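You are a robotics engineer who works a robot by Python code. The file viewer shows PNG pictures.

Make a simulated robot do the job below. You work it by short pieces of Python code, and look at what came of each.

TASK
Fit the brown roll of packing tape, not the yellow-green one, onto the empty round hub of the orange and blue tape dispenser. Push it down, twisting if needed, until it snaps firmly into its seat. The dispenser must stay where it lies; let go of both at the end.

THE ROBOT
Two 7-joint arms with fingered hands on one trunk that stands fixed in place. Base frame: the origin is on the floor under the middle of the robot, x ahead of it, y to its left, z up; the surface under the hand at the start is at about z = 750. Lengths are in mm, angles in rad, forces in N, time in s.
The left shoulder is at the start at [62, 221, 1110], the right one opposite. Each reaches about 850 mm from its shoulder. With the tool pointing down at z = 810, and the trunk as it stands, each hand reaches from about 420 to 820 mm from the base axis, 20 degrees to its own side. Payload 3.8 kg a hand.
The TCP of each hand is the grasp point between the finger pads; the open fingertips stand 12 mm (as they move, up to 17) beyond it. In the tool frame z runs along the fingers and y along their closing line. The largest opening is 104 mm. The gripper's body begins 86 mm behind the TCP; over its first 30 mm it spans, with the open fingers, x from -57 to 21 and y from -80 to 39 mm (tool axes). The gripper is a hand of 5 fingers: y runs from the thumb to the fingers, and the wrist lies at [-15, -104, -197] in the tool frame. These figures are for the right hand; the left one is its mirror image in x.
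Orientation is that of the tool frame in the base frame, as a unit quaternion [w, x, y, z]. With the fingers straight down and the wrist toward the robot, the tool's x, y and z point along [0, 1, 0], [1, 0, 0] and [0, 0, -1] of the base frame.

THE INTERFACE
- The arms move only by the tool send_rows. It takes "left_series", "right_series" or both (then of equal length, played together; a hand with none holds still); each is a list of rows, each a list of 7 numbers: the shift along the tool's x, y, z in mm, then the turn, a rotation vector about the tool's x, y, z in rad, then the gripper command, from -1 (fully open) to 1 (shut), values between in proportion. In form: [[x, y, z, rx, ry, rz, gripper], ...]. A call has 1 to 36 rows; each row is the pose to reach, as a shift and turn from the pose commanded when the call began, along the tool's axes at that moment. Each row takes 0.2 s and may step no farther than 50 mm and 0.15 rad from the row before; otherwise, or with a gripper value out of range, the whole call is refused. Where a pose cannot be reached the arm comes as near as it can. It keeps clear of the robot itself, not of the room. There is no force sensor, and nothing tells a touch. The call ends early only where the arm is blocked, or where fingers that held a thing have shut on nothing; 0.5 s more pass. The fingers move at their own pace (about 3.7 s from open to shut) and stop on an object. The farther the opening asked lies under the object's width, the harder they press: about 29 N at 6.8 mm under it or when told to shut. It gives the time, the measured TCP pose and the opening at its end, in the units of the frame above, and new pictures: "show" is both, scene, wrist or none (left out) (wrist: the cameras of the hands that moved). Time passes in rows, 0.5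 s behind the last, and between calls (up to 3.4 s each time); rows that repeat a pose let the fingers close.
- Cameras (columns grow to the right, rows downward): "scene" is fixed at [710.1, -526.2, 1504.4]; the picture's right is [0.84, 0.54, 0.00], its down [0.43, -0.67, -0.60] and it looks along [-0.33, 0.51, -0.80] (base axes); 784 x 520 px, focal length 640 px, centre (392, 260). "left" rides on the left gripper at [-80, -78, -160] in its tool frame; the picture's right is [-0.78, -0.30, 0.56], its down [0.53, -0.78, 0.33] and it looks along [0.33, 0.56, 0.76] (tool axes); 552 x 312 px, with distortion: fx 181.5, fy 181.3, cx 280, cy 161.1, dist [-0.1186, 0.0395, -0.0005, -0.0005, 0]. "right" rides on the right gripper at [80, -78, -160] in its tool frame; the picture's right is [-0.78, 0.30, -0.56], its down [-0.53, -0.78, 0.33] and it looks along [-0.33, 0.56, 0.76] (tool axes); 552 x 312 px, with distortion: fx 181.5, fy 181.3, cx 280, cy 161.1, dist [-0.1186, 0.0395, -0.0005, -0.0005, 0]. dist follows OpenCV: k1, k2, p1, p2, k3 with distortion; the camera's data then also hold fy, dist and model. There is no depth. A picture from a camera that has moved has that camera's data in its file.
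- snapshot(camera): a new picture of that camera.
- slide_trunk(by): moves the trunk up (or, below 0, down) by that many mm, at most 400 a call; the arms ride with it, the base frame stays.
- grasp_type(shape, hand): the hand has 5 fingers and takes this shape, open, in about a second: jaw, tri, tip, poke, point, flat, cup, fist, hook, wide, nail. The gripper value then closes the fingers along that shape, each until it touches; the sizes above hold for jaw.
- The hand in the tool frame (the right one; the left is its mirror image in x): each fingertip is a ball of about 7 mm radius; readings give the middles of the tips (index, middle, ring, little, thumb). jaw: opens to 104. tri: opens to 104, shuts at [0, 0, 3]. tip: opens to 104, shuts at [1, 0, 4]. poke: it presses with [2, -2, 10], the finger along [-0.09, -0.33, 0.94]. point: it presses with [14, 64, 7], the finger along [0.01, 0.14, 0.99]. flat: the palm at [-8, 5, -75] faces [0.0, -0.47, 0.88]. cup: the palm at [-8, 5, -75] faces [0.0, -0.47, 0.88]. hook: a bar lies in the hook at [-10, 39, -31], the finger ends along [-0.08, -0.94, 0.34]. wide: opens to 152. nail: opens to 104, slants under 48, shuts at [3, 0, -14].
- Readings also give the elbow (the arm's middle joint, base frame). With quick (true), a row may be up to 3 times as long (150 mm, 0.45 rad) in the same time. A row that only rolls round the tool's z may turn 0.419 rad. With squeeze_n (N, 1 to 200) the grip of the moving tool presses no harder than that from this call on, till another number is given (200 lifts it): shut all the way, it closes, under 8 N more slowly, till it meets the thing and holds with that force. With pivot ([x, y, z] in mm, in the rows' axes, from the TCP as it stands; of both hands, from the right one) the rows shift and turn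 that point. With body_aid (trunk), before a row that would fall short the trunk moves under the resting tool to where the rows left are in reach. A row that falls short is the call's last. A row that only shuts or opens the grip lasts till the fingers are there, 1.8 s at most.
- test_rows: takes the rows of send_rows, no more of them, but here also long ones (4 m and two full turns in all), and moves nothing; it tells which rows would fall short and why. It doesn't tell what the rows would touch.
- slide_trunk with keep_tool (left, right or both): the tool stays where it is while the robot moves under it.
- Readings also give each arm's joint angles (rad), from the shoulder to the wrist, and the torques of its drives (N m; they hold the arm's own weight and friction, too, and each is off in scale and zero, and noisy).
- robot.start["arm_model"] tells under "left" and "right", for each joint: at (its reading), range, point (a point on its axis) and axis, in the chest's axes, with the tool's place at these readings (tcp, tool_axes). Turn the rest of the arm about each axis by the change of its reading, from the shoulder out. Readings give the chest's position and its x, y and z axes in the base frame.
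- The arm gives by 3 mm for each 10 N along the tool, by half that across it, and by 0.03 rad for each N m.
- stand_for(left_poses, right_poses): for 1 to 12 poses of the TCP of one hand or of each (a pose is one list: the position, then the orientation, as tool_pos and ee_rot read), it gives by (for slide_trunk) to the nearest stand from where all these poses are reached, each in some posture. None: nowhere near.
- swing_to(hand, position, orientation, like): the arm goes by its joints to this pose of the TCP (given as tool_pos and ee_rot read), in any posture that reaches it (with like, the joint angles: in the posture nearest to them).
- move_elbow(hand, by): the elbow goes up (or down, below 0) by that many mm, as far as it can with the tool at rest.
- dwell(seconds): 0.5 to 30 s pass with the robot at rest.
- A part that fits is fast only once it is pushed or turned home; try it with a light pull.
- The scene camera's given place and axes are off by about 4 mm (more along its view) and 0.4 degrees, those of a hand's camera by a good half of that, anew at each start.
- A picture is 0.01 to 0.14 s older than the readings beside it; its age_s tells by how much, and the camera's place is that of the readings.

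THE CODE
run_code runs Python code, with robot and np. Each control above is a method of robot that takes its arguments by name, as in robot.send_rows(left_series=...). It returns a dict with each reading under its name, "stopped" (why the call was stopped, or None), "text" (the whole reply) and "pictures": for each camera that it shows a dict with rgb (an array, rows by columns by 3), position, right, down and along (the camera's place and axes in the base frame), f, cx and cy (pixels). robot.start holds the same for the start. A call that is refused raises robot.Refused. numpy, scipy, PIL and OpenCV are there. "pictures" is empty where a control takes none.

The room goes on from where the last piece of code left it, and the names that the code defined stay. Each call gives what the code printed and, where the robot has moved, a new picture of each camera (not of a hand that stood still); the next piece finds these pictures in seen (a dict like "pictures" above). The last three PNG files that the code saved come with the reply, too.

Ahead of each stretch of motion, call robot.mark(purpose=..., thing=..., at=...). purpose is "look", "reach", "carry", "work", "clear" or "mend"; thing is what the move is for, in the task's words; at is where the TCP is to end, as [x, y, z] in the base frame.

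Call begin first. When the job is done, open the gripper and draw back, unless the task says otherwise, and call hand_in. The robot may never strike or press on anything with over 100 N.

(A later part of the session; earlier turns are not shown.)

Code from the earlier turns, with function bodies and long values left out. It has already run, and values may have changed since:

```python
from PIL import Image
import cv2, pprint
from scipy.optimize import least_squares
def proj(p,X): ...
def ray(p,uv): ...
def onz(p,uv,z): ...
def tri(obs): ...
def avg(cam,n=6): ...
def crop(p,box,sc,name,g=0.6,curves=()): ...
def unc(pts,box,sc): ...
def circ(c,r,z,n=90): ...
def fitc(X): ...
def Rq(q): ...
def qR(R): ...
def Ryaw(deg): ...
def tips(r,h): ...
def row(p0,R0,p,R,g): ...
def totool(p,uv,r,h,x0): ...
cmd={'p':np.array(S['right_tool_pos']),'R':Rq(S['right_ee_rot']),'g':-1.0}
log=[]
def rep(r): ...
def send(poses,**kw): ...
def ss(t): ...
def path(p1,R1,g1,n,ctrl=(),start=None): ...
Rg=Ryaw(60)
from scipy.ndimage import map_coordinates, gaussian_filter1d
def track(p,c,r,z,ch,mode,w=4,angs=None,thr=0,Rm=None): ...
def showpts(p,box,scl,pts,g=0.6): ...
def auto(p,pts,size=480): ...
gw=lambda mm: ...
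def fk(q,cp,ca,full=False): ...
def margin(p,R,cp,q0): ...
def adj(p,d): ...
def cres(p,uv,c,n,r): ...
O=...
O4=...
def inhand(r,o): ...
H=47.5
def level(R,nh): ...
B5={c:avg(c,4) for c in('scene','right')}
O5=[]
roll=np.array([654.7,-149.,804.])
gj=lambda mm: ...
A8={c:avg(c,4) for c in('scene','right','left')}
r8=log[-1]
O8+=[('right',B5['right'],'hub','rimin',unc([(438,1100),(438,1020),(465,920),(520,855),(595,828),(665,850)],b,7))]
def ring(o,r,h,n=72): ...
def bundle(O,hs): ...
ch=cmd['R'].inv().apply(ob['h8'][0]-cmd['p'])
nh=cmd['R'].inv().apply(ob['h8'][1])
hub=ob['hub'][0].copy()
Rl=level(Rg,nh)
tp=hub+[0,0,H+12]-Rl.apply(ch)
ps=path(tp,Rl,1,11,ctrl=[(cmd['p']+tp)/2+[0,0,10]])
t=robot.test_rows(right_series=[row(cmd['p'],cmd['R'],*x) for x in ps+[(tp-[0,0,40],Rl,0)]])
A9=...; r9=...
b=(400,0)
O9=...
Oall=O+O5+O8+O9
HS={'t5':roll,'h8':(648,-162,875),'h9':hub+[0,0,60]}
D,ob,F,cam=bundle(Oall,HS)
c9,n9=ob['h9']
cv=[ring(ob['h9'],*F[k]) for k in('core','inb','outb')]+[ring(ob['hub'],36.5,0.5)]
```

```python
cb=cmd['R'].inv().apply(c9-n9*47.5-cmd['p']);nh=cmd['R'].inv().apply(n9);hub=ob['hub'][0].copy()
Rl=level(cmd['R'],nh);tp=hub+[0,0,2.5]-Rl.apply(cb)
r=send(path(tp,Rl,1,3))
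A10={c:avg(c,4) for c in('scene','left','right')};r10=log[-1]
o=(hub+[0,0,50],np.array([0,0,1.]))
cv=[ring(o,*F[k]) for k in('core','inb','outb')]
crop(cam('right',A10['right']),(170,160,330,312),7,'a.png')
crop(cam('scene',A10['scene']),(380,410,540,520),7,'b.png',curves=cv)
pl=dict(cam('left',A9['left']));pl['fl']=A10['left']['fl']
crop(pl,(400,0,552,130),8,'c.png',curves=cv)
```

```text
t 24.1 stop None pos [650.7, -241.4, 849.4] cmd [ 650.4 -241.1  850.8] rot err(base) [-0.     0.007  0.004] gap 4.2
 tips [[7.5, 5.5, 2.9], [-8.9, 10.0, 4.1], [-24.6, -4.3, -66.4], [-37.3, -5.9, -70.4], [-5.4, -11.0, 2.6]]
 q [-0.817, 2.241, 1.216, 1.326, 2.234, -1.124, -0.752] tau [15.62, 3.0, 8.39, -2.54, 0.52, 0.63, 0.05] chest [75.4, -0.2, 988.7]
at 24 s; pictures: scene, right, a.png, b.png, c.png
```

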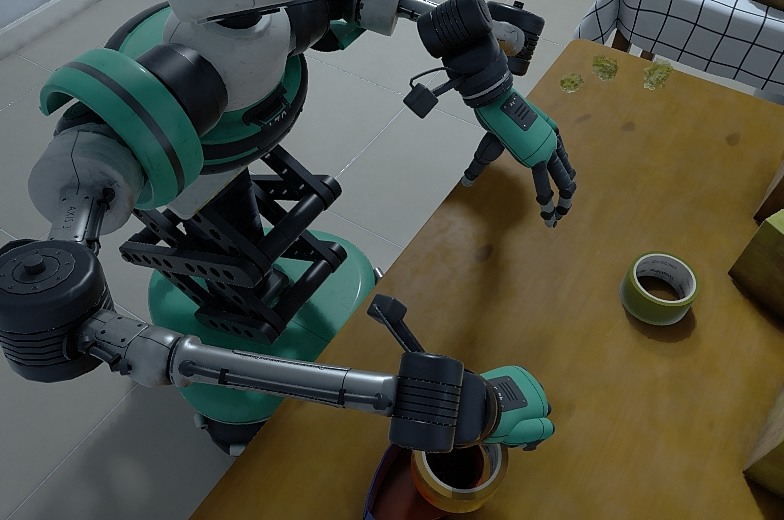

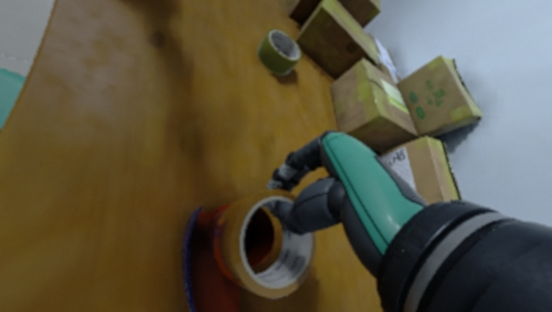

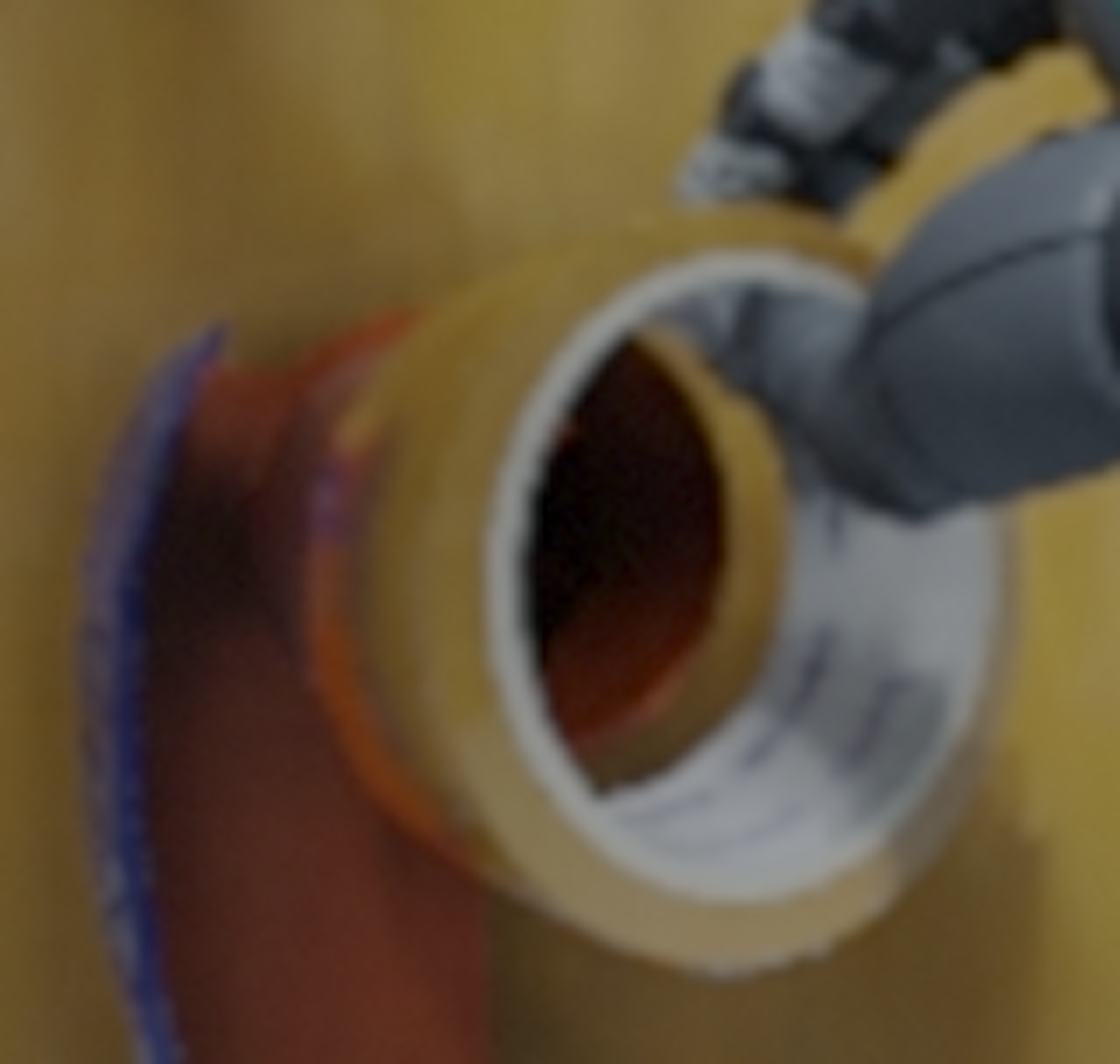

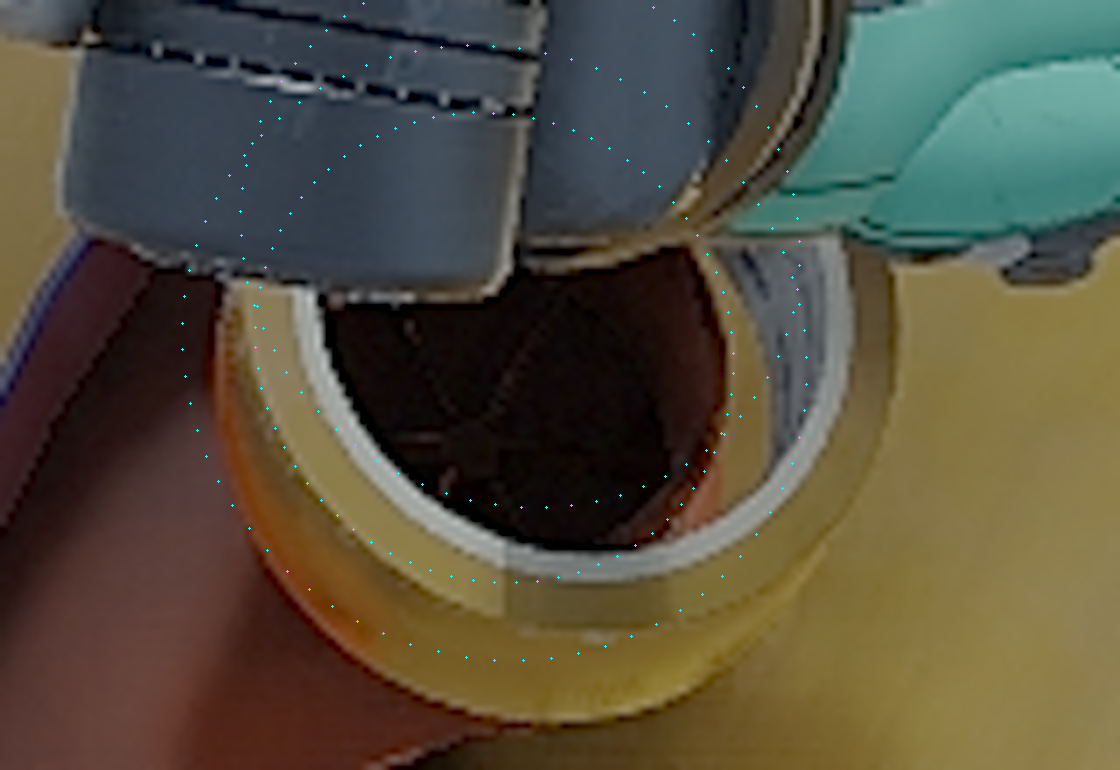

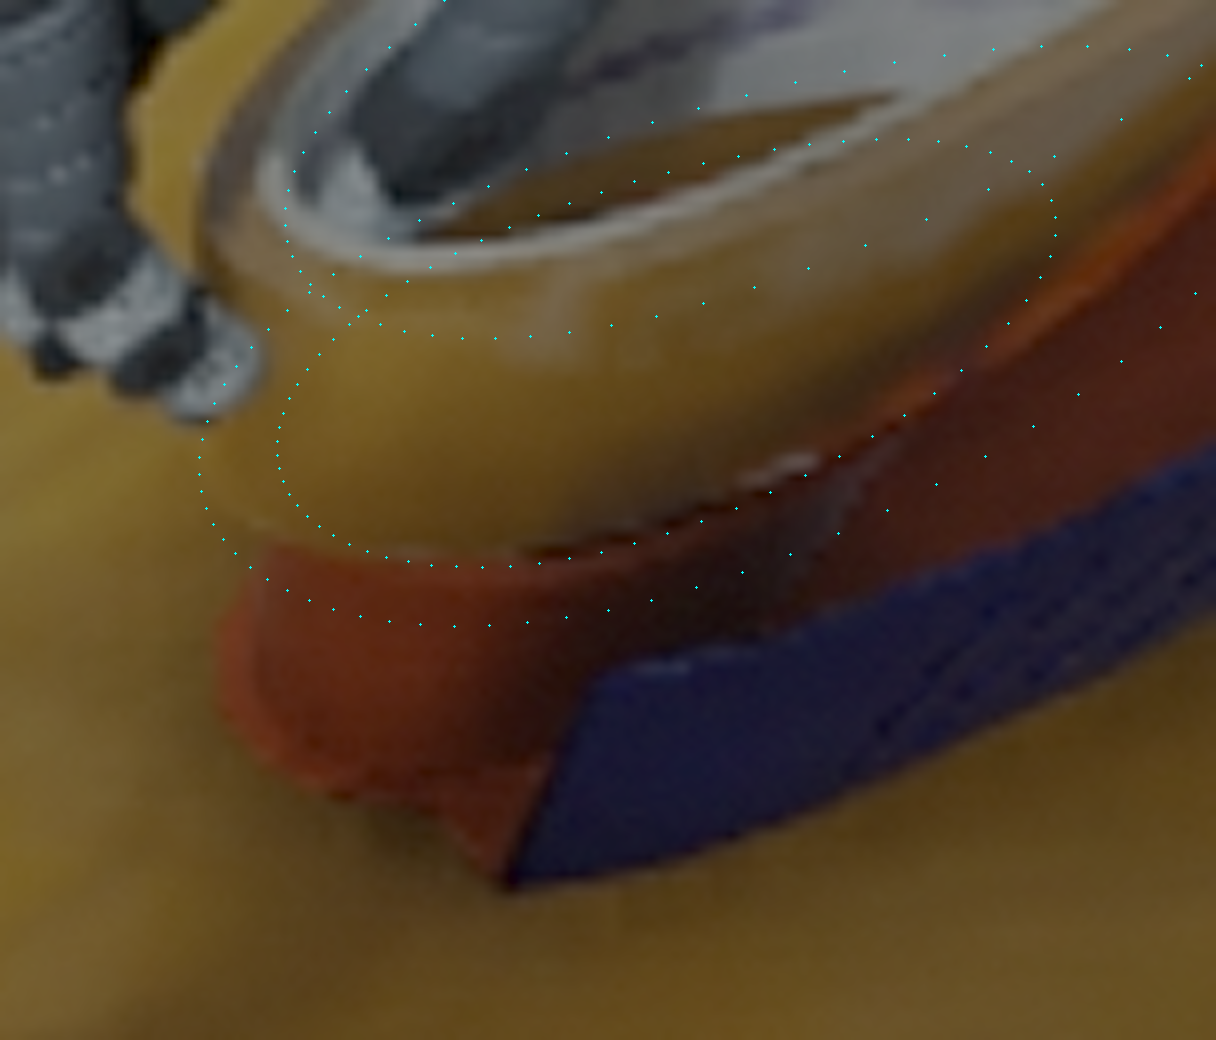

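```python
def fitroll(A,c0,n0=(0,0,1),camf=None,show=True,w0=4):
    cams={'scene':cam('scene',A['scene']),'right':camf(A['right']) if camf else cam('right',A['right'])}
    if 'left' in A:
        pl=dict(cam('left',A9['left']));pl['fl']=A['left']['fl'];cams['left']=pl
    return cams
b=(170,160)
O10=[('right',A10['right'],'h10','core',unc([(850,280),(790,252),(740,248),(660,270),(570,345),(510,450),(487,580),(502,700),(555,805),(635,875),(735,902),(820,880),(885,830),(960,715),(997,570)],b,7)),
    ('right',A10['right'],'h10','in',unc([(620,345),(570,410),(535,490),(523,580),(535,675),(575,765)],b,7)),
    ('right',A10['right'],'h10','inb',unc([(790,520),(783,610),(755,695),(700,755),(630,790)],b,7)),
    ('right',A10['right'],'hub','rim',unc([(590,738),(640,715),(680,675)],b,7))]
b=(380,410)
O10+=[('scene',A10['scene'],'h10','inb',unc([(725,270),(758,340),(772,420)],b,7)),
     ('scene',A10['scene'],'h10','in',unc([(322,320),(350,405),(410,480),(500,537),(590,552),(680,535),(760,480),(810,405),(827,320),(820,255)],b,7)),
     ('scene',A10['scene'],'h10','core',unc([(294,310),(320,405),(385,495),(490,562),(590,582),(690,563),(775,505),(832,420),(852,320),(843,245)],b,7)),
     ('scene',A10['scene'],'h10','outb',unc([(213,400),(240,515),(300,610),(380,677),(470,714),(560,723),(650,708),(720,675),(790,605)],b,7))]
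b=(400,0)
O10+=[('left',A9['left'],'h10','core',unc([(330,25),(270,120),(258,180),(285,235),(360,267),(460,272),(600,245),(740,197),(880,130),(1000,68),(1090,15)],b,8)),
     ('left',A9['left'],'h10','inb',unc([(470,200),(560,163),(680,127),(780,103),(870,94)],b,8))]
Oall=O+O5+O8+O9+O10
HS['h10']=hub+[8,-8,50]
D,ob,F,cam=bundle(Oall,HS)
c10,n10=ob['h10'];print('bottom - hub top',c10-n10*F['inb'][1]-ob['hub'][0])
for rr,k in((r8,'h8'),(r9,'h9'),(r10,'h10')):print(inhand(rr,ob[k]))
s=robot.snapshot(camera='right');print(s['text'])
ims=[cv2.resize(x[150:312,170:350],None,fx=4,fy=4,interpolation=cv2.INTER_CUBIC) for x in (A10['right']['rgb'],s['pictures']['right']['rgb'])]
Image.fromarray(np.hstack(ims)).save('a.png')
```

```text
rms 0.6898351405391955
{'scene': array([-0.431,  1.683, -2.011,  0.001,  0.005, -0.006]), 'left': array([ 1.4  , -1.074,  1.259, -0.003, -0.001,  0.001]), 'right': array([-1.35 , -2.622, -1.846, -0.004,  0.006, -0.002])}
roll0 (array([580.596, -58.988, 798.143]), array([0., 0., 1.]))
hub (array([ 632.082, -279.234,  809.391]), array([0., 0., 1.]))
t5 (array([ 658.1  , -146.615,  798.037]), array([-0., -0.,  1.]))
h8 (array([ 650.313, -162.513,  873.412]), array([-0.044,  0.008,  0.999]))
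h9 (array([ 636.83 , -281.711,  868.026]), array([ 0.013, -0.013,  1.   ]))
h10 (array([ 643.716, -284.19 ,  860.496]), array([ 0.054, -0.006,  0.999]))
[47.283 37.527 41.607 49.272 34.743]
bottom - hub top [ 9.091 -4.689  3.89 ]
(array([  1.934, -43.126,  -9.805]), array([ 0.038, -0.032, -0.999]))
(array([ -4.267, -42.836,  -8.626]), array([ 0.023, -0.03 , -0.999]))
(array([-14.918, -40.944, -10.195]), array([-0.023, -0.01 , -1.   ]))
taken
at 24 s; pictures: a.png
```

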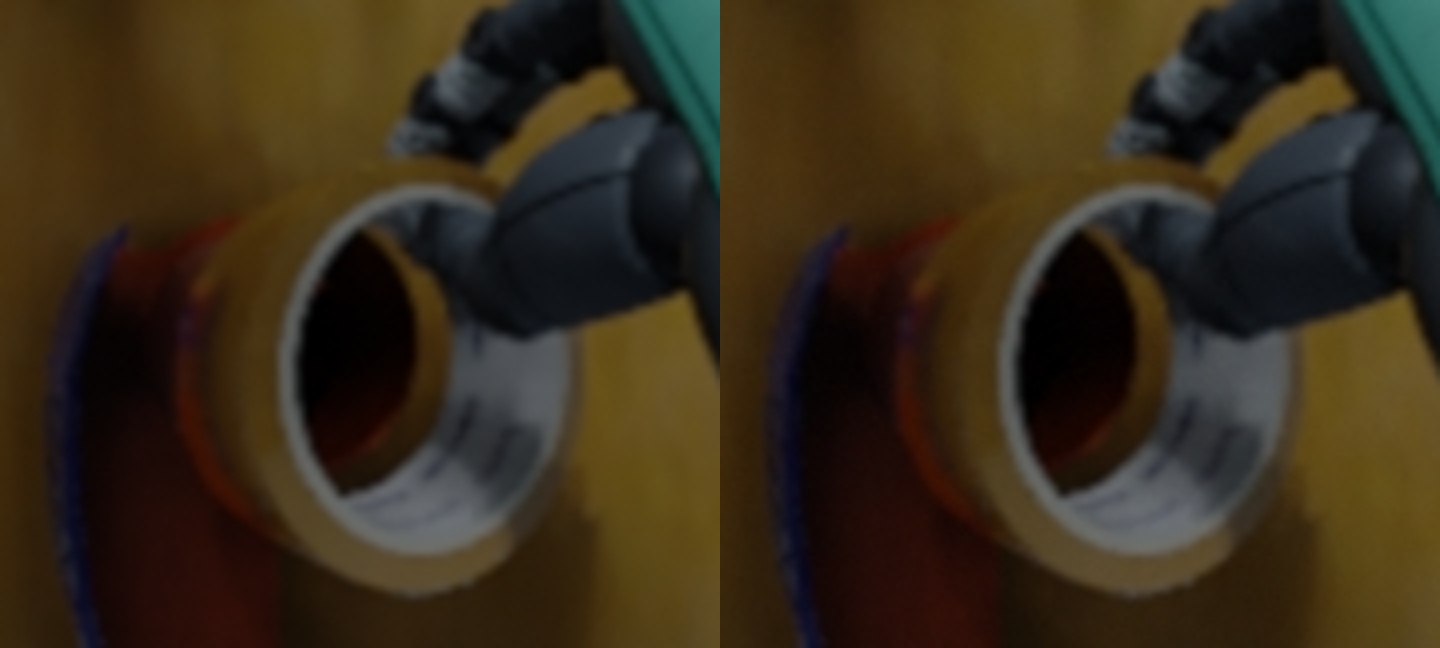

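```python
from scipy.ndimage import spline_filter
LEFT=dict(cam('left',A9['left']));hub=ob['hub'][0].copy()
def cams(A):
    out={}
    for k,p in A.items():
        if k=='left': q=dict(LEFT);q['fl']=p['fl']
        else: q=adj(p,D[k])
        out[k]=q
    return out
def autoroll(A,c0,n0=(0,0,1),wr=0.5,ws=(12,6,3,3)):
    C=cams(A);rc=F['core'][0]
    ims={k:(lambda f:f[...,2]/(f[...,0]+25))(p['fl']) for k,p in C.items()}
    def val(k,X):
        uv=proj(C[k],X);return map_coordinates(ims[k],[uv[:,1],uv[:,0]],order=1,mode='nearest')
    n=np.array(n0,float);best=(-9,None)
    ri,ro=ring((np.zeros(3),n),rc-1.7,0,40),ring((np.zeros(3),n),rc+2.5,0,40)
    g=np.arange(-ws[0],ws[0]+.1,1.5);G=np.array(np.meshgrid(g,g,g)).reshape(3,-1).T+c0
    s=0
    for k in C:
        a=val(k,(G[:,None]+ri).reshape(-1,3)).reshape(len(G),-1);b=val(k,(G[:,None]+ro).reshape(-1,3)).reshape(len(G),-1)
        s=s+np.clip(a-b,0,.3).mean(1)
    x=np.r_[G[s.argmax()],n[:2]]
    for w in (5,3,3):
        n=np.r_[x[3:],1];n/=np.linalg.norm(n);pts={}
        rr=np.arange(rc-w,rc+w+.01,.1);X=np.array([ring((x[:3],n),r_,0,90) for r_ in rr])
        for k in C:
            v=val(k,X.reshape(-1,3)).reshape(len(rr),-1);d=-gaussian_filter1d(v,6,order=1,axis=0,mode='nearest');i=d.argmax(0)
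            uv=proj(C[k],X[i,np.arange(90)]);hh,ww=ims[k].shape
            ok=(i>3)&(i<len(rr)-4)&(d.max(0)>.005)&(uv[:,0]>1)&(uv[:,1]>1)&(uv[:,0]<ww-2)&(uv[:,1]<hh-2);pts[k]=uv[ok]
        def f(x):
            n=np.r_[x[3:],1];n/=np.linalg.norm(n)
            return np.concatenate([cres(C[k],pts[k],x[:3],n,rc)*(wr if k=='right' else 1) for k in C if len(pts[k])])
        x=least_squares(f,x,loss='cauchy',f_scale=.4,x_scale=[1,1,1,.02,.02]).x
    n=np.r_[x[3:],1];n/=np.linalg.norm(n);o=(x[:3],n)
    print('top',x[:3].round(1),'n',n.round(3),'bottom-hubtop',(x[:3]-n*47.5-hub).round(1),{k:len(v) for k,v in pts.items()})
    return o
def views(A,o=None):
    C=cams(A);cv=[ring(o,*F[k],n=48) for k in('core','inb','outb')] if o else []
    crop(C['right'],(170,130,350,312),6,'a.png',curves=cv)
    crop(C['scene'],(370,390,550,520),6,'b.png',curves=cv)
    crop(C['left'],(400,0,552,130),7,'c.png',curves=cv)
def look(): return {c:avg(c,3) for c in('scene','left','right')}
autoroll(A9,hub+[0,0,58]);autoroll(A10,hub+[5,-3,50])
r=send([(cmd['p']+[0,0,.5],cmd['R'],1),(cmd['p']+[0,0,1],cmd['R'],1)],squeeze_n=12)
A11=look();o=autoroll(A11,hub+[5,-3,50]);print(inhand(r,o));views(A11,o)
```

```text
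top [ 636.6 -281.5  867.9] n [ 0.019 -0.027  0.999] bottom-hubtop [ 3.6 -1.  11.1] {'scene': 58, 'left': 38, 'right': 79}
top [ 643.4 -284.3  860.8] n [0.059 0.005 0.998] bottom-hubtop [ 8.5 -5.3  4. ] {'scene': 58, 'left': 41, 'right': 76}
t 25.0 stop None pos [650.6, -239.3, 851.0] cmd [ 650.4 -241.1  851.8] rot err(base) [-0.     0.007  0.004] gap 5.5
 tips [[7.5, 5.5, 2.9], [-7.7, 9.1, 3.3], [-24.6, -4.3, -66.4], [-37.3, -5.9, -70.4], [-3.0, -13.4, 2.2]]
 q [-0.815, 2.243, 1.216, 1.326, 2.236, -1.126, -0.75] tau [16.3, 4.32, 8.52, -2.66, 0.51, 0.62, 0.05] chest [75.4, -0.1, 988.7]
top [ 640.4 -282.3  852. ] n [-0.082  0.011  0.997] bottom-hubtop [12.2 -3.6 -4.7] {'scene': 59, 'left': 25, 'right': 78}
(array([-12.531, -42.427,   0.009]), array([ 0.103, -0.063, -0.993]))
at 25 s; pictures: scene, a.png, b.png, c.png
```

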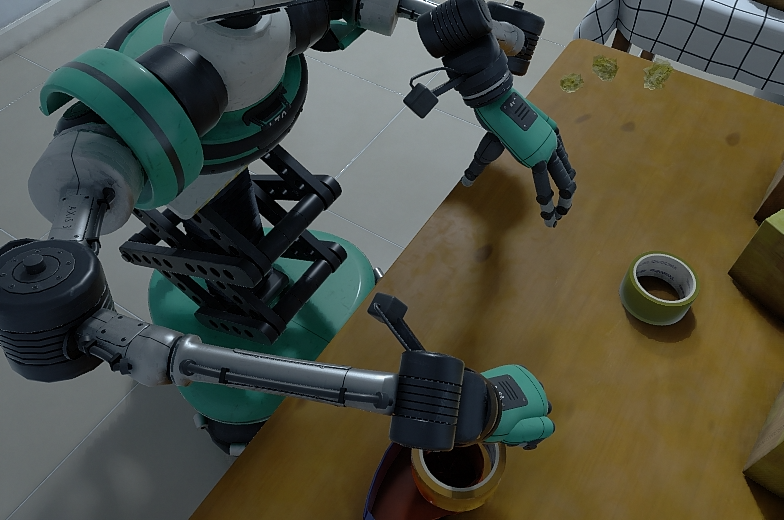

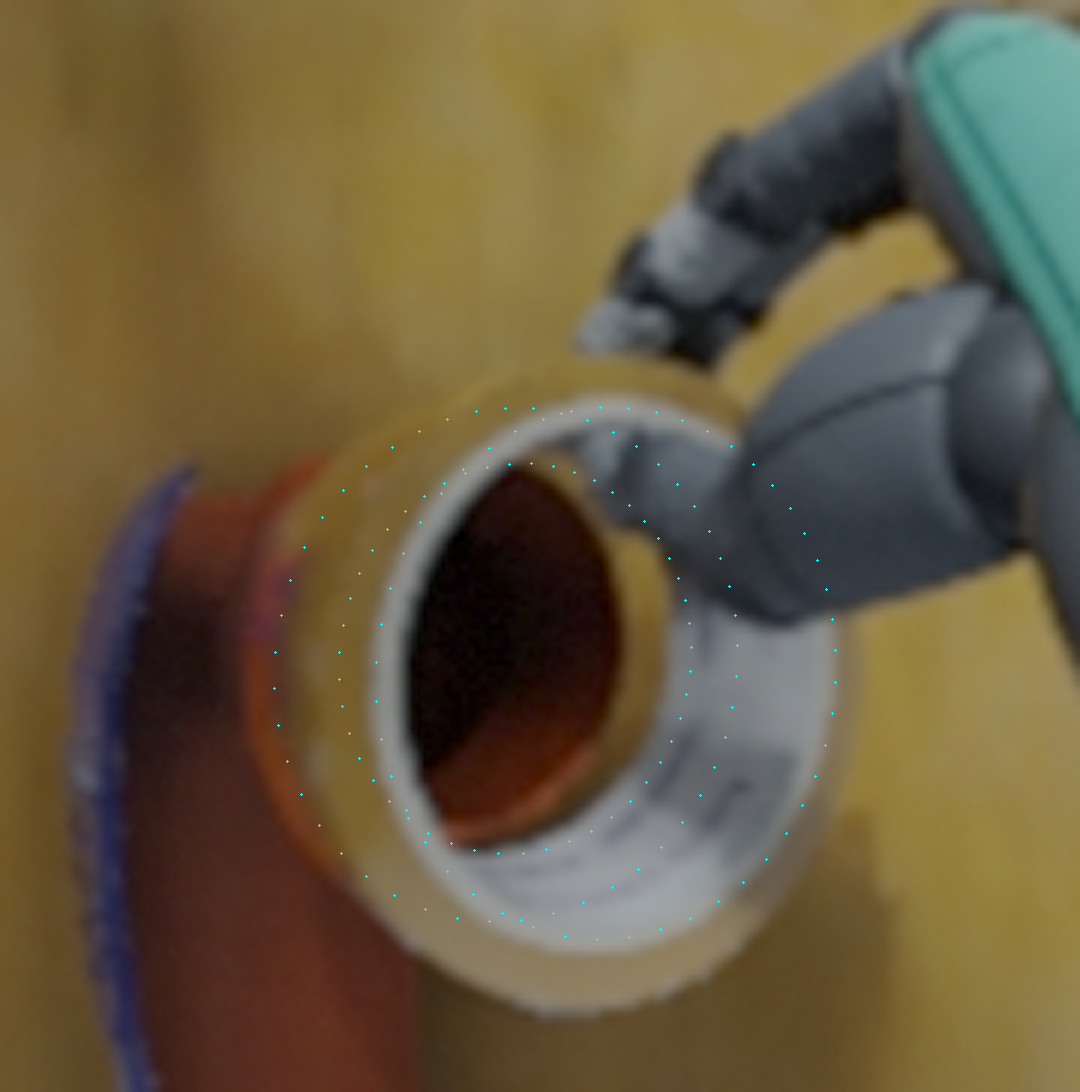

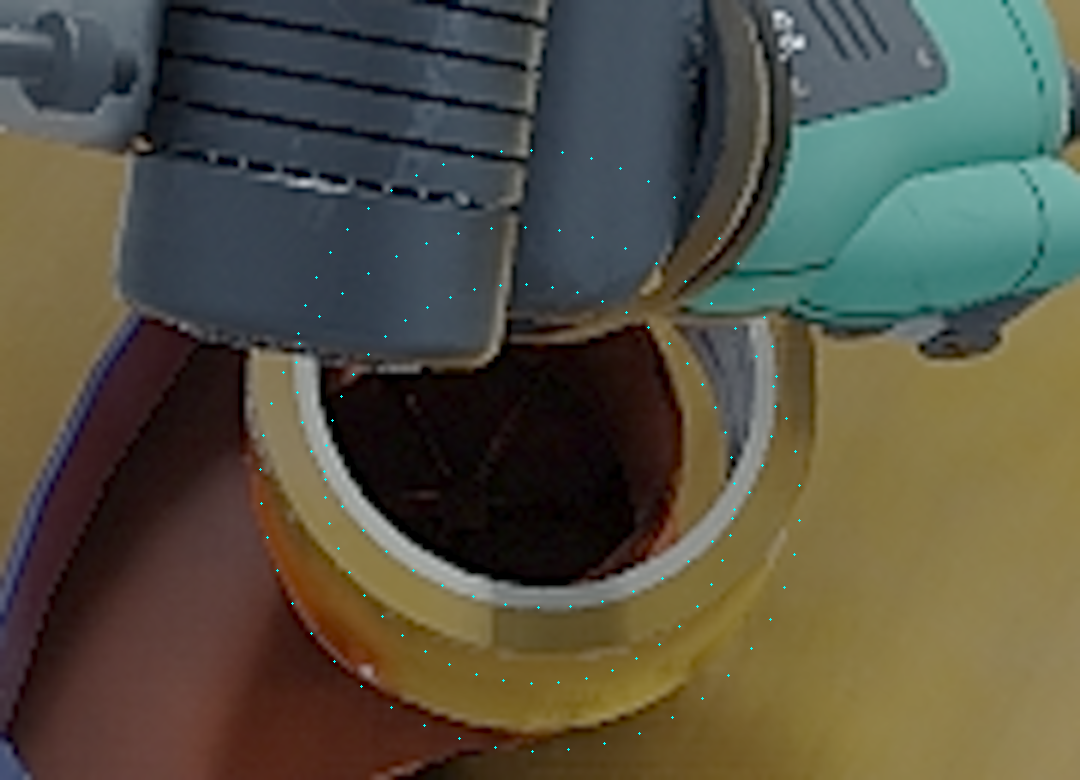

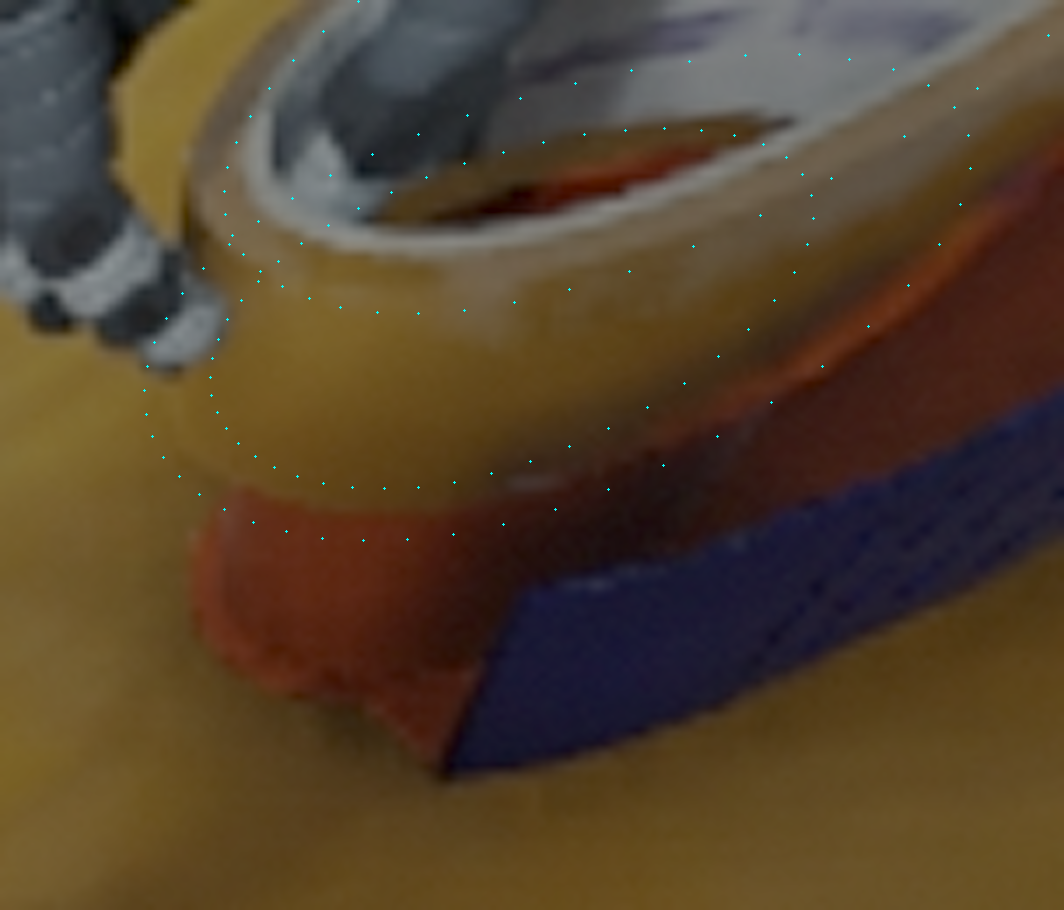

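```python
def autoroll(A,c0,wr=0.5,span=12,use=None):
    C=cams(A);rc=F['core'][0]
    if use:C={k:C[k] for k in use}
    ims={k:(lambda f:f[...,2]/(f[...,0]+25))(p['fl']) for k,p in C.items()}
    def val(k,X):
        uv=proj(C[k],X);return map_coordinates(ims[k],[uv[:,1],uv[:,0]],order=1,mode='nearest')
    nn=lambda x:np.r_[x[3:],1]/np.linalg.norm(np.r_[x[3:],1])
    def score(G,n):
        ri,ro=ring((np.zeros(3),n),rc-1.7,0,40),ring((np.zeros(3),n),rc+2.5,0,40);s=0
        for k in C:
            a=val(k,(G[:,None]+ri).reshape(-1,3)).reshape(len(G),-1);b=val(k,(G[:,None]+ro).reshape(-1,3)).reshape(len(G),-1)
            s=s+np.clip(a-b,0,.3).mean(1)
        return s
    g=np.arange(-span,span+.1,2);G=np.array(np.meshgrid(g,g,g)).reshape(3,-1).T+c0;res=[]
    for tx in(-.08,0,.08):
      for ty in(-.08,0,.08):
        x=np.r_[0,0,0,tx,ty];x[:3]=G[score(G,nn(x)).argmax()]
        for w in (5,3,3):
            pts={};rr=np.arange(rc-w,rc+w+.01,.1);U=ring((np.zeros(3),nn(x)),1,0,90);X=x[:3]+rr[:,None,None]*U
            for k in C:
                v=val(k,X.reshape(-1,3)).reshape(len(rr),-1);d=-gaussian_filter1d(v,6,order=1,axis=0,mode='nearest');i=d.argmax(0)
                uv=proj(C[k],X[i,np.arange(90)]);hh,ww=ims[k].shape
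                ok=(i>3)&(i<len(rr)-4)&(d.max(0)>.005)&(uv[:,0]>1)&(uv[:,1]>1)&(uv[:,0]<ww-2)&(uv[:,1]<hh-2);pts[k]=uv[ok]
            f=lambda x:np.concatenate([cres(C[k],pts[k],x[:3],nn(x),rc)*(wr if k=='right' else 1) for k in C if len(pts[k])])
            x=least_squares(f,x,loss='cauchy',f_scale=.4,x_scale=[1,1,1,.02,.02],max_nfev=20).x
        res.append((score(x[None,:3],nn(x))[0],x))
    s,x=max(res,key=lambda a:a[0]);n=nn(x)
    print('top',x[:3].round(1),'n',n.round(3),'bottom-hubtop',(x[:3]-n*47.5-hub).round(1),'score',round(s,3))
    return (x[:3],n)
o=autoroll(A11,hub+[5,-3,50]);print(inhand(r,o));views(A11,o)
```

```text
top [ 640.4 -282.3  852. ] n [-0.083  0.011  0.996] bottom-hubtop [12.3 -3.6 -4.7] score 0.51
(array([-12.532, -42.403,   0.041]), array([ 0.104, -0.064, -0.992]))
at 25 s; pictures: a.png, b.png, c.png
```

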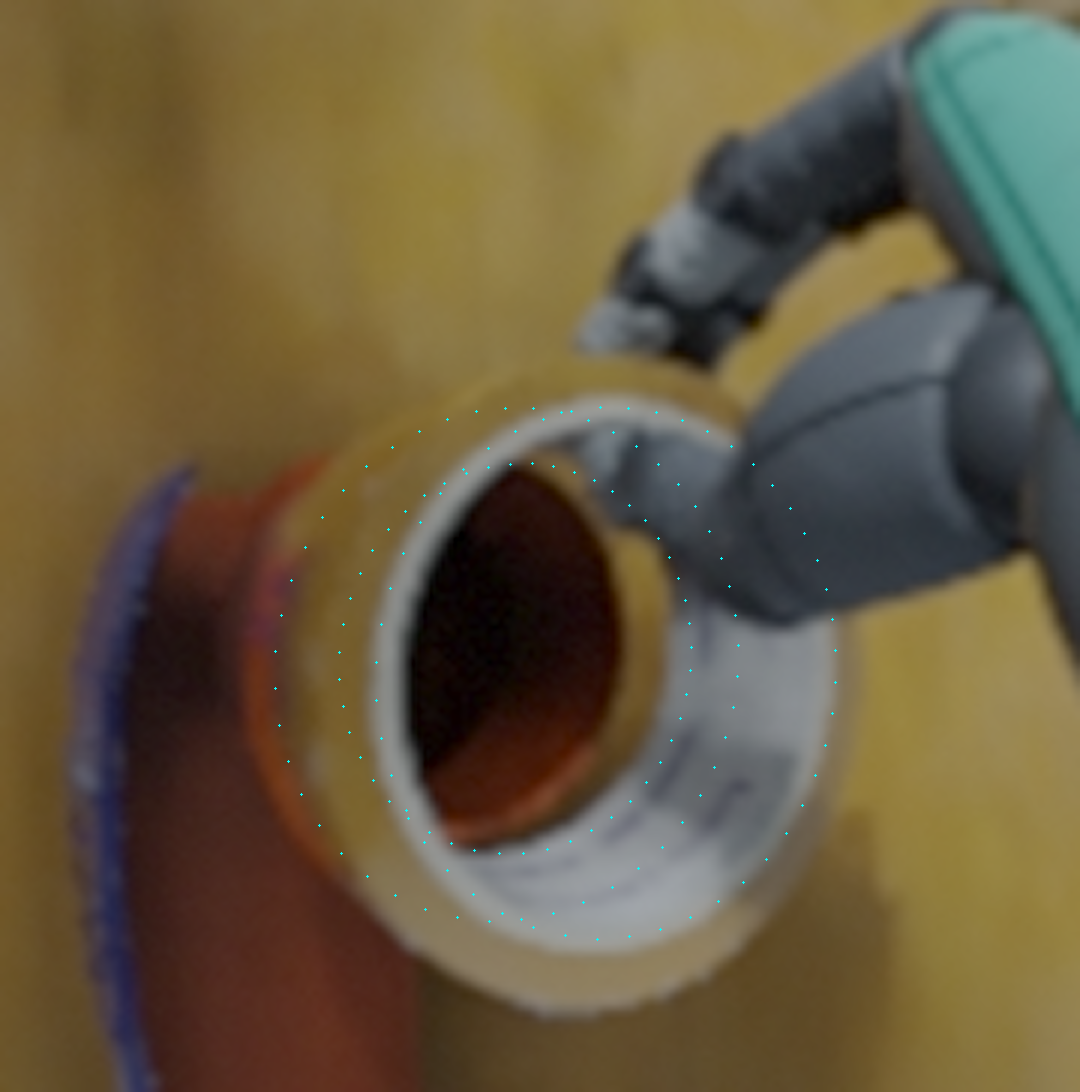

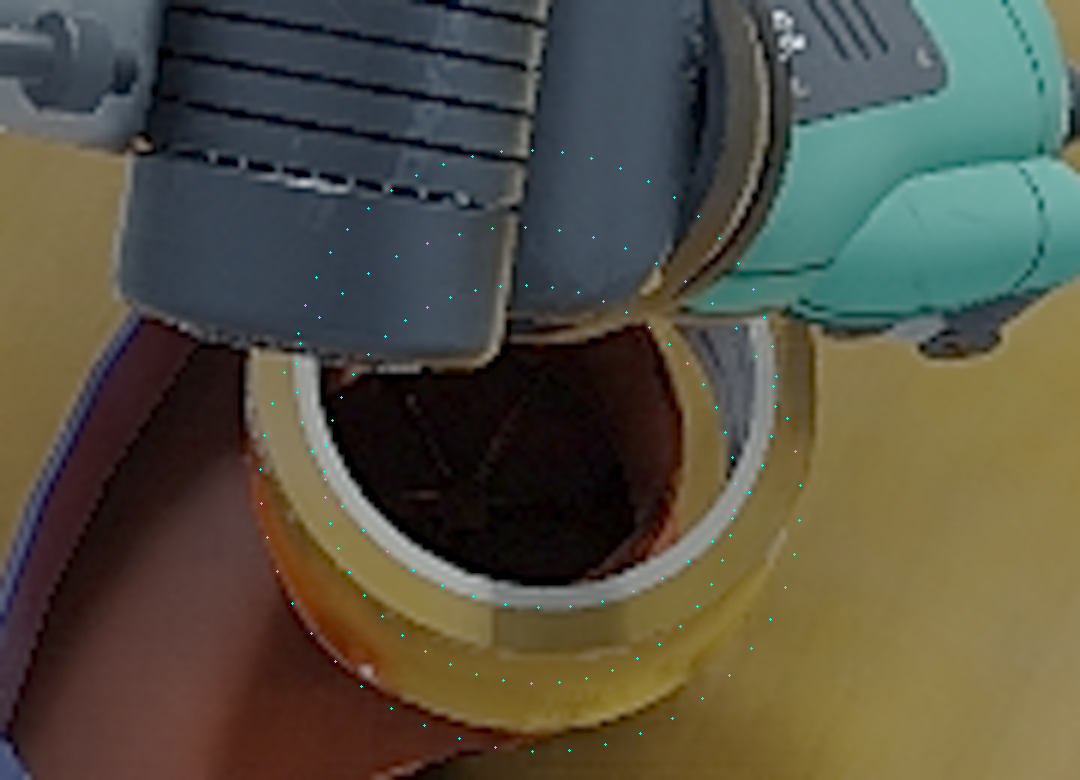

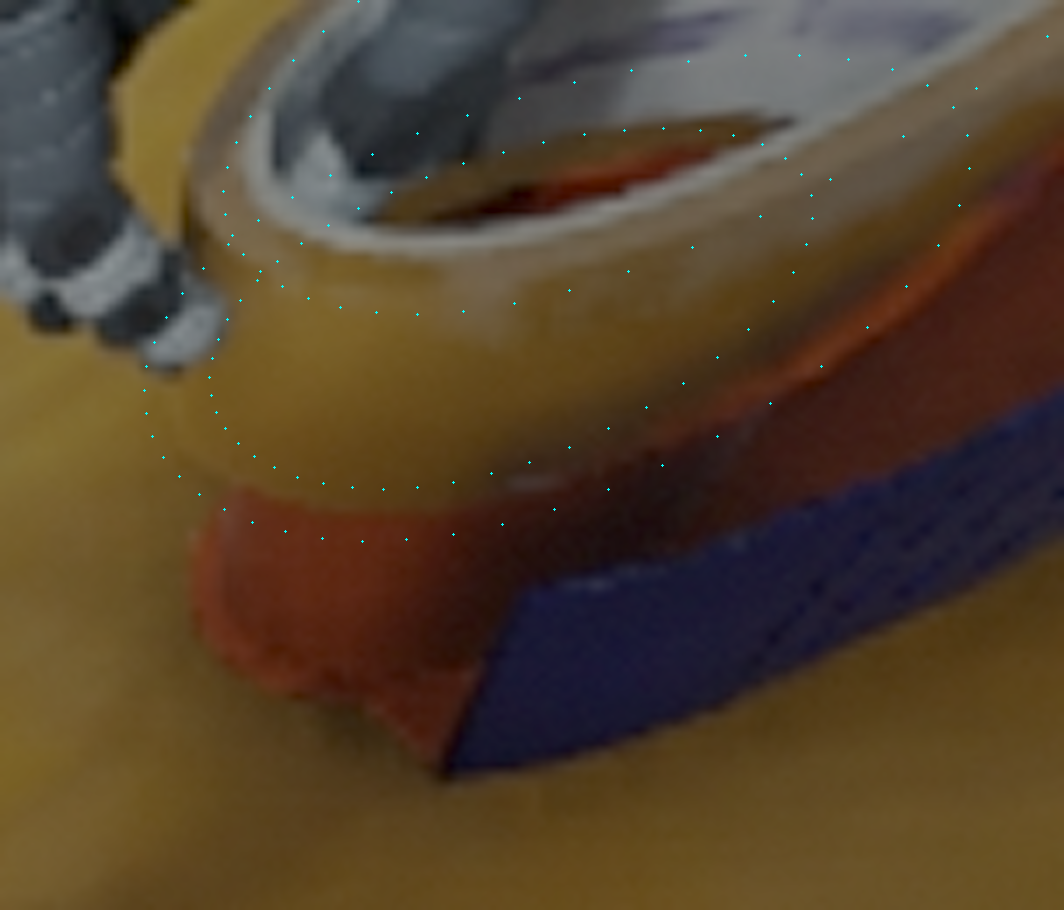

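```python
def manfit(A,L,c0):
    C=cams(A);nn=lambda x:np.r_[x[3:],1]/np.linalg.norm(np.r_[x[3:],1])
    def f(x,sep=False):
        R=[cres(C[k],uv,x[:3]-nn(x)*F[ft][1],nn(x),F[ft][0])*(.5 if k=='right' else 1) for k,ft,uv in L]
        return R if sep else np.concatenate(R)
    x=least_squares(f,np.r_[c0,0,0],x_scale=[1,1,1,.02,.02]).x;n=nn(x)
    print('top',x[:3].round(1),'n',n.round(3),'bottom-hubtop',(x[:3]-n*47.5-hub).round(1),[round(float(np.sqrt(np.mean(e**2))),2) for e in f(x,True)])
    return x[:3],n
br,bs,bl=(170,130),(370,390),(400,0)
L=[('right','core',unc([(730,440),(670,403),(615,394),(540,415),(460,480),(400,570),(370,690),(383,795),(430,885),(500,938),(590,955),(670,935),(725,895),(795,795),(833,680)],br,6)),
   ('right','inb',unc([(545,450),(668,570),(670,630),(652,715),(610,785),(550,835),(490,850)],br,6)),
   ('scene','core',unc([(295,365),(310,450),(370,535),(450,590),(545,611),(630,594),(705,545),(758,470),(777,380),(770,325)],bs,6)),
   ('scene','inb',unc([(685,330),(718,390),(728,460)],bs,6)),
   ('scene','outb',unc([(250,490),(275,570),(320,645),(400,702),(470,727),(540,732),(610,720),(670,692)],bs,6)),
   ('left','core',unc([(300,30),(245,130),(250,185),(290,228),(360,250),(440,255),(560,238),(690,200),(820,145),(940,82),(1040,22)],bl,7)),
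   ('left','inb',unc([(400,195),(490,157),(580,130),(680,115),(770,115)],bl,7))]
o=manfit(A11,L,hub+[5,-3,50]);print(inhand(r,o));views(A11,o)
autoroll(A11,o[0],span=2)
```

```text
top [ 639.6 -283.8  858. ] n [-0.024 -0.048  0.999] bottom-hubtop [ 8.6 -2.2  1.1] [1.19, 1.04, 0.65, 1.02, 0.63, 0.44, 0.85]
(array([-12.369, -44.26 ,  -5.888]), array([ 0.024, -0.086, -0.996]))
top [ 640.3 -282.5  853. ] n [-0.056  0.002  0.998] bottom-hubtop [10.9 -3.3 -3.8] score 0.519
at 25 s; pictures: a.png, b.png, c.png
```

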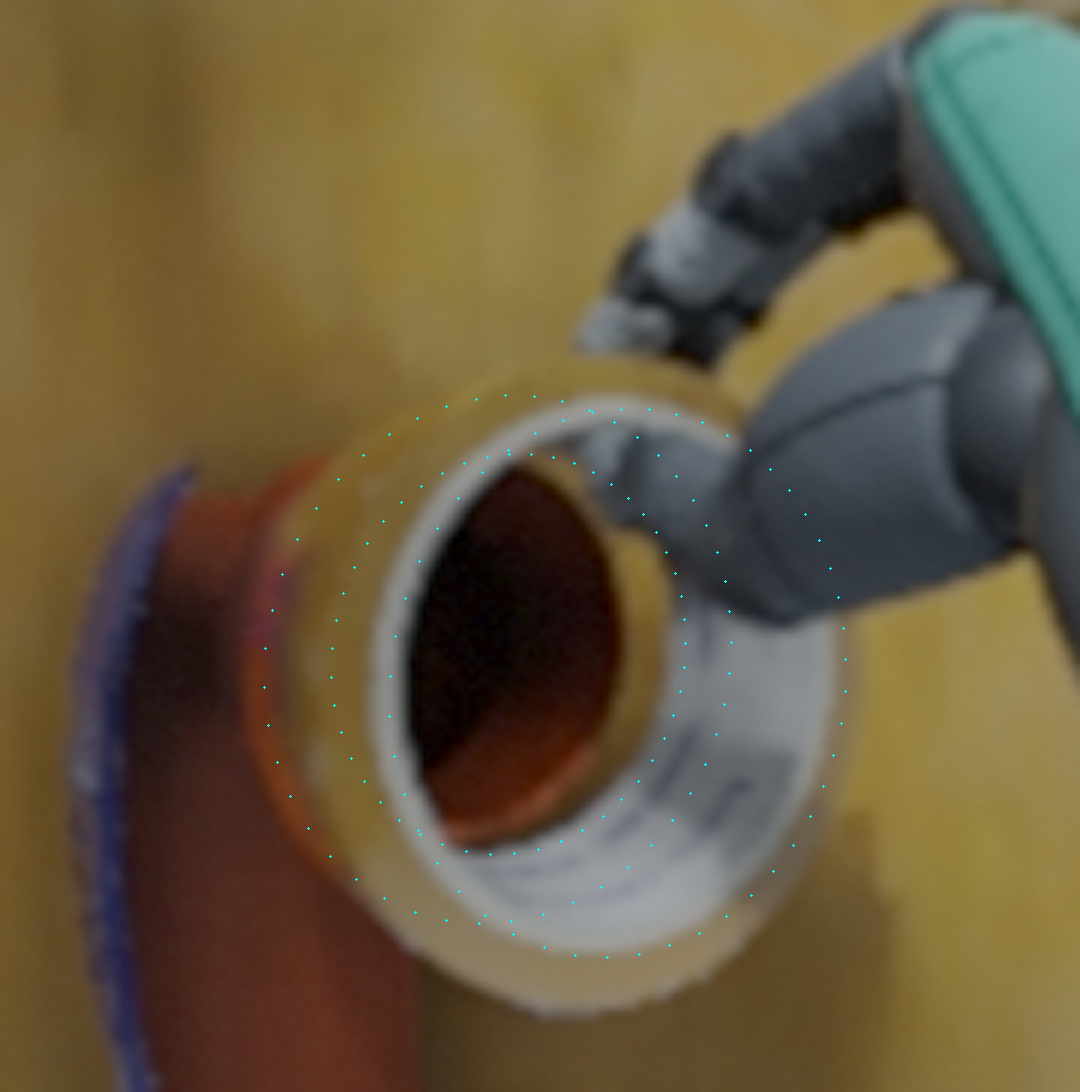

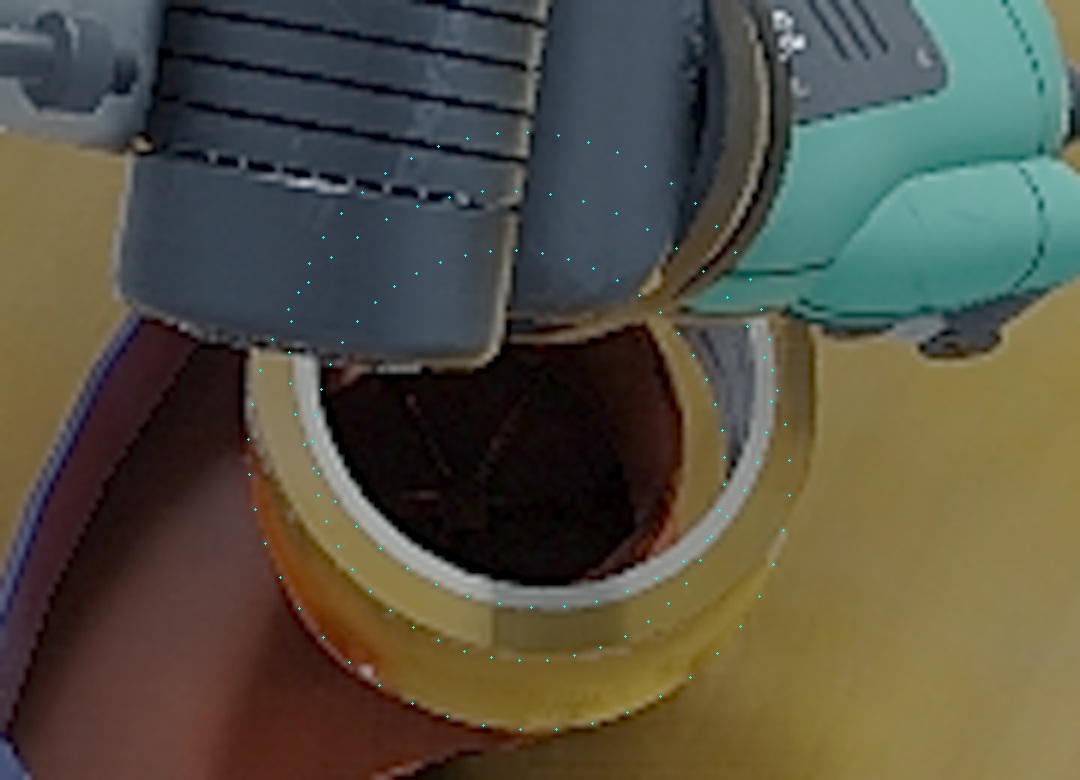

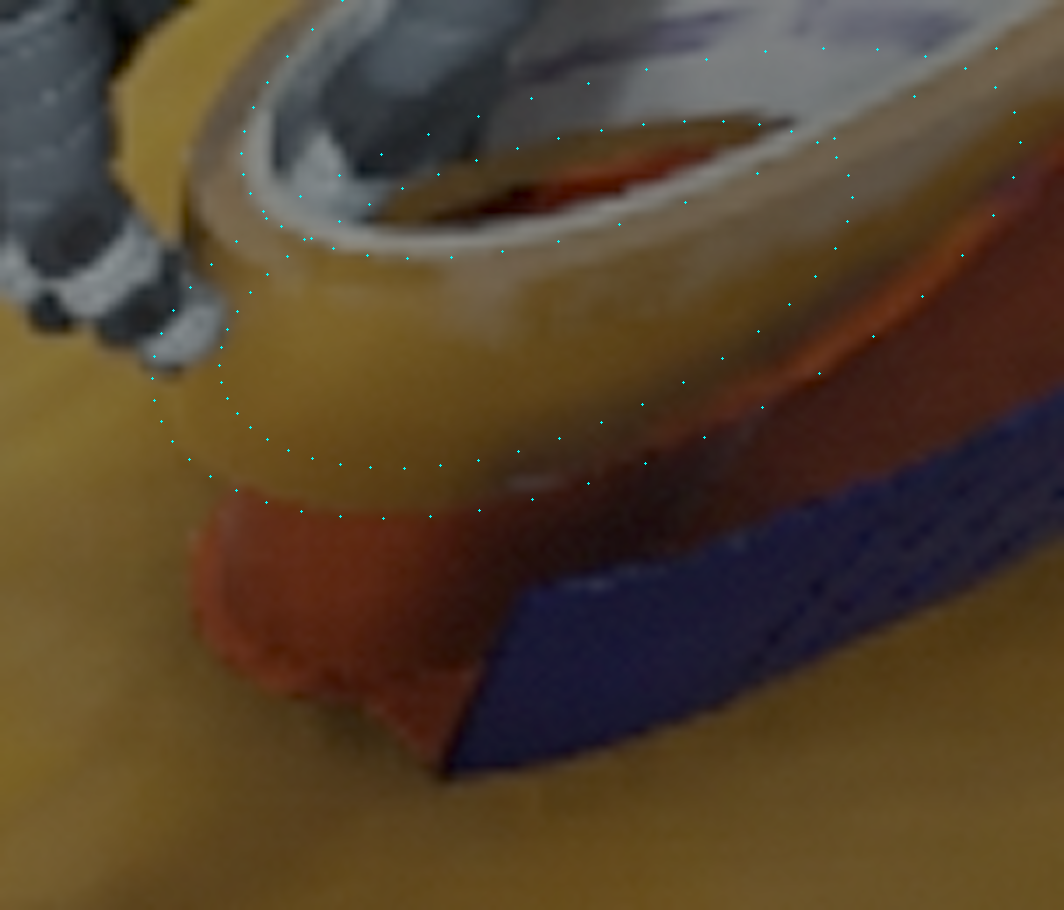

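```python
autoroll(A11,o[0],span=6,use=('scene','left'))
r=send(path(cmd['p']+[-9.2,1.2,0],cmd['R'],1,3))
A12=look();o=autoroll(A12,hub+[0,0,48],span=10,use=('scene','left'));print(inhand(r,o));views(A12,o)
```

```text
top [ 640.4 -284.2  859. ] n [-0.018 -0.015  1.   ] bottom-hubtop [ 9.2 -4.3  2.1] score 0.323
t 25.9 stop None pos [640.8, -238.3, 849.8] cmd [ 641.2 -239.9  851.8] rot err(base) [-0.002  0.007  0.002] gap 7.6
 tips [[9.1, 7.0, 3.0], [-9.1, 8.0, 3.1], [-24.6, -4.3, -66.4], [-37.3, -5.9, -70.4], [-0.2, -12.9, 2.1]]
 q [-0.799, 2.21, 1.208, 1.384, 2.222, -1.115, -0.728] tau [16.18, 3.66, 8.52, -2.82, 0.57, 0.56, 0.09] chest [75.3, -0.2, 988.7]
top [ 623.8 -280.9  857.6] n [-0.04  -0.049  0.998] bottom-hubtop [-6.4  0.6  0.8] score 0.331
(array([ -6.348, -45.678,  -6.448]), array([ 0.036, -0.096, -0.995]))
at 26 s; pictures: scene, right, a.png, b.png, c.png
```

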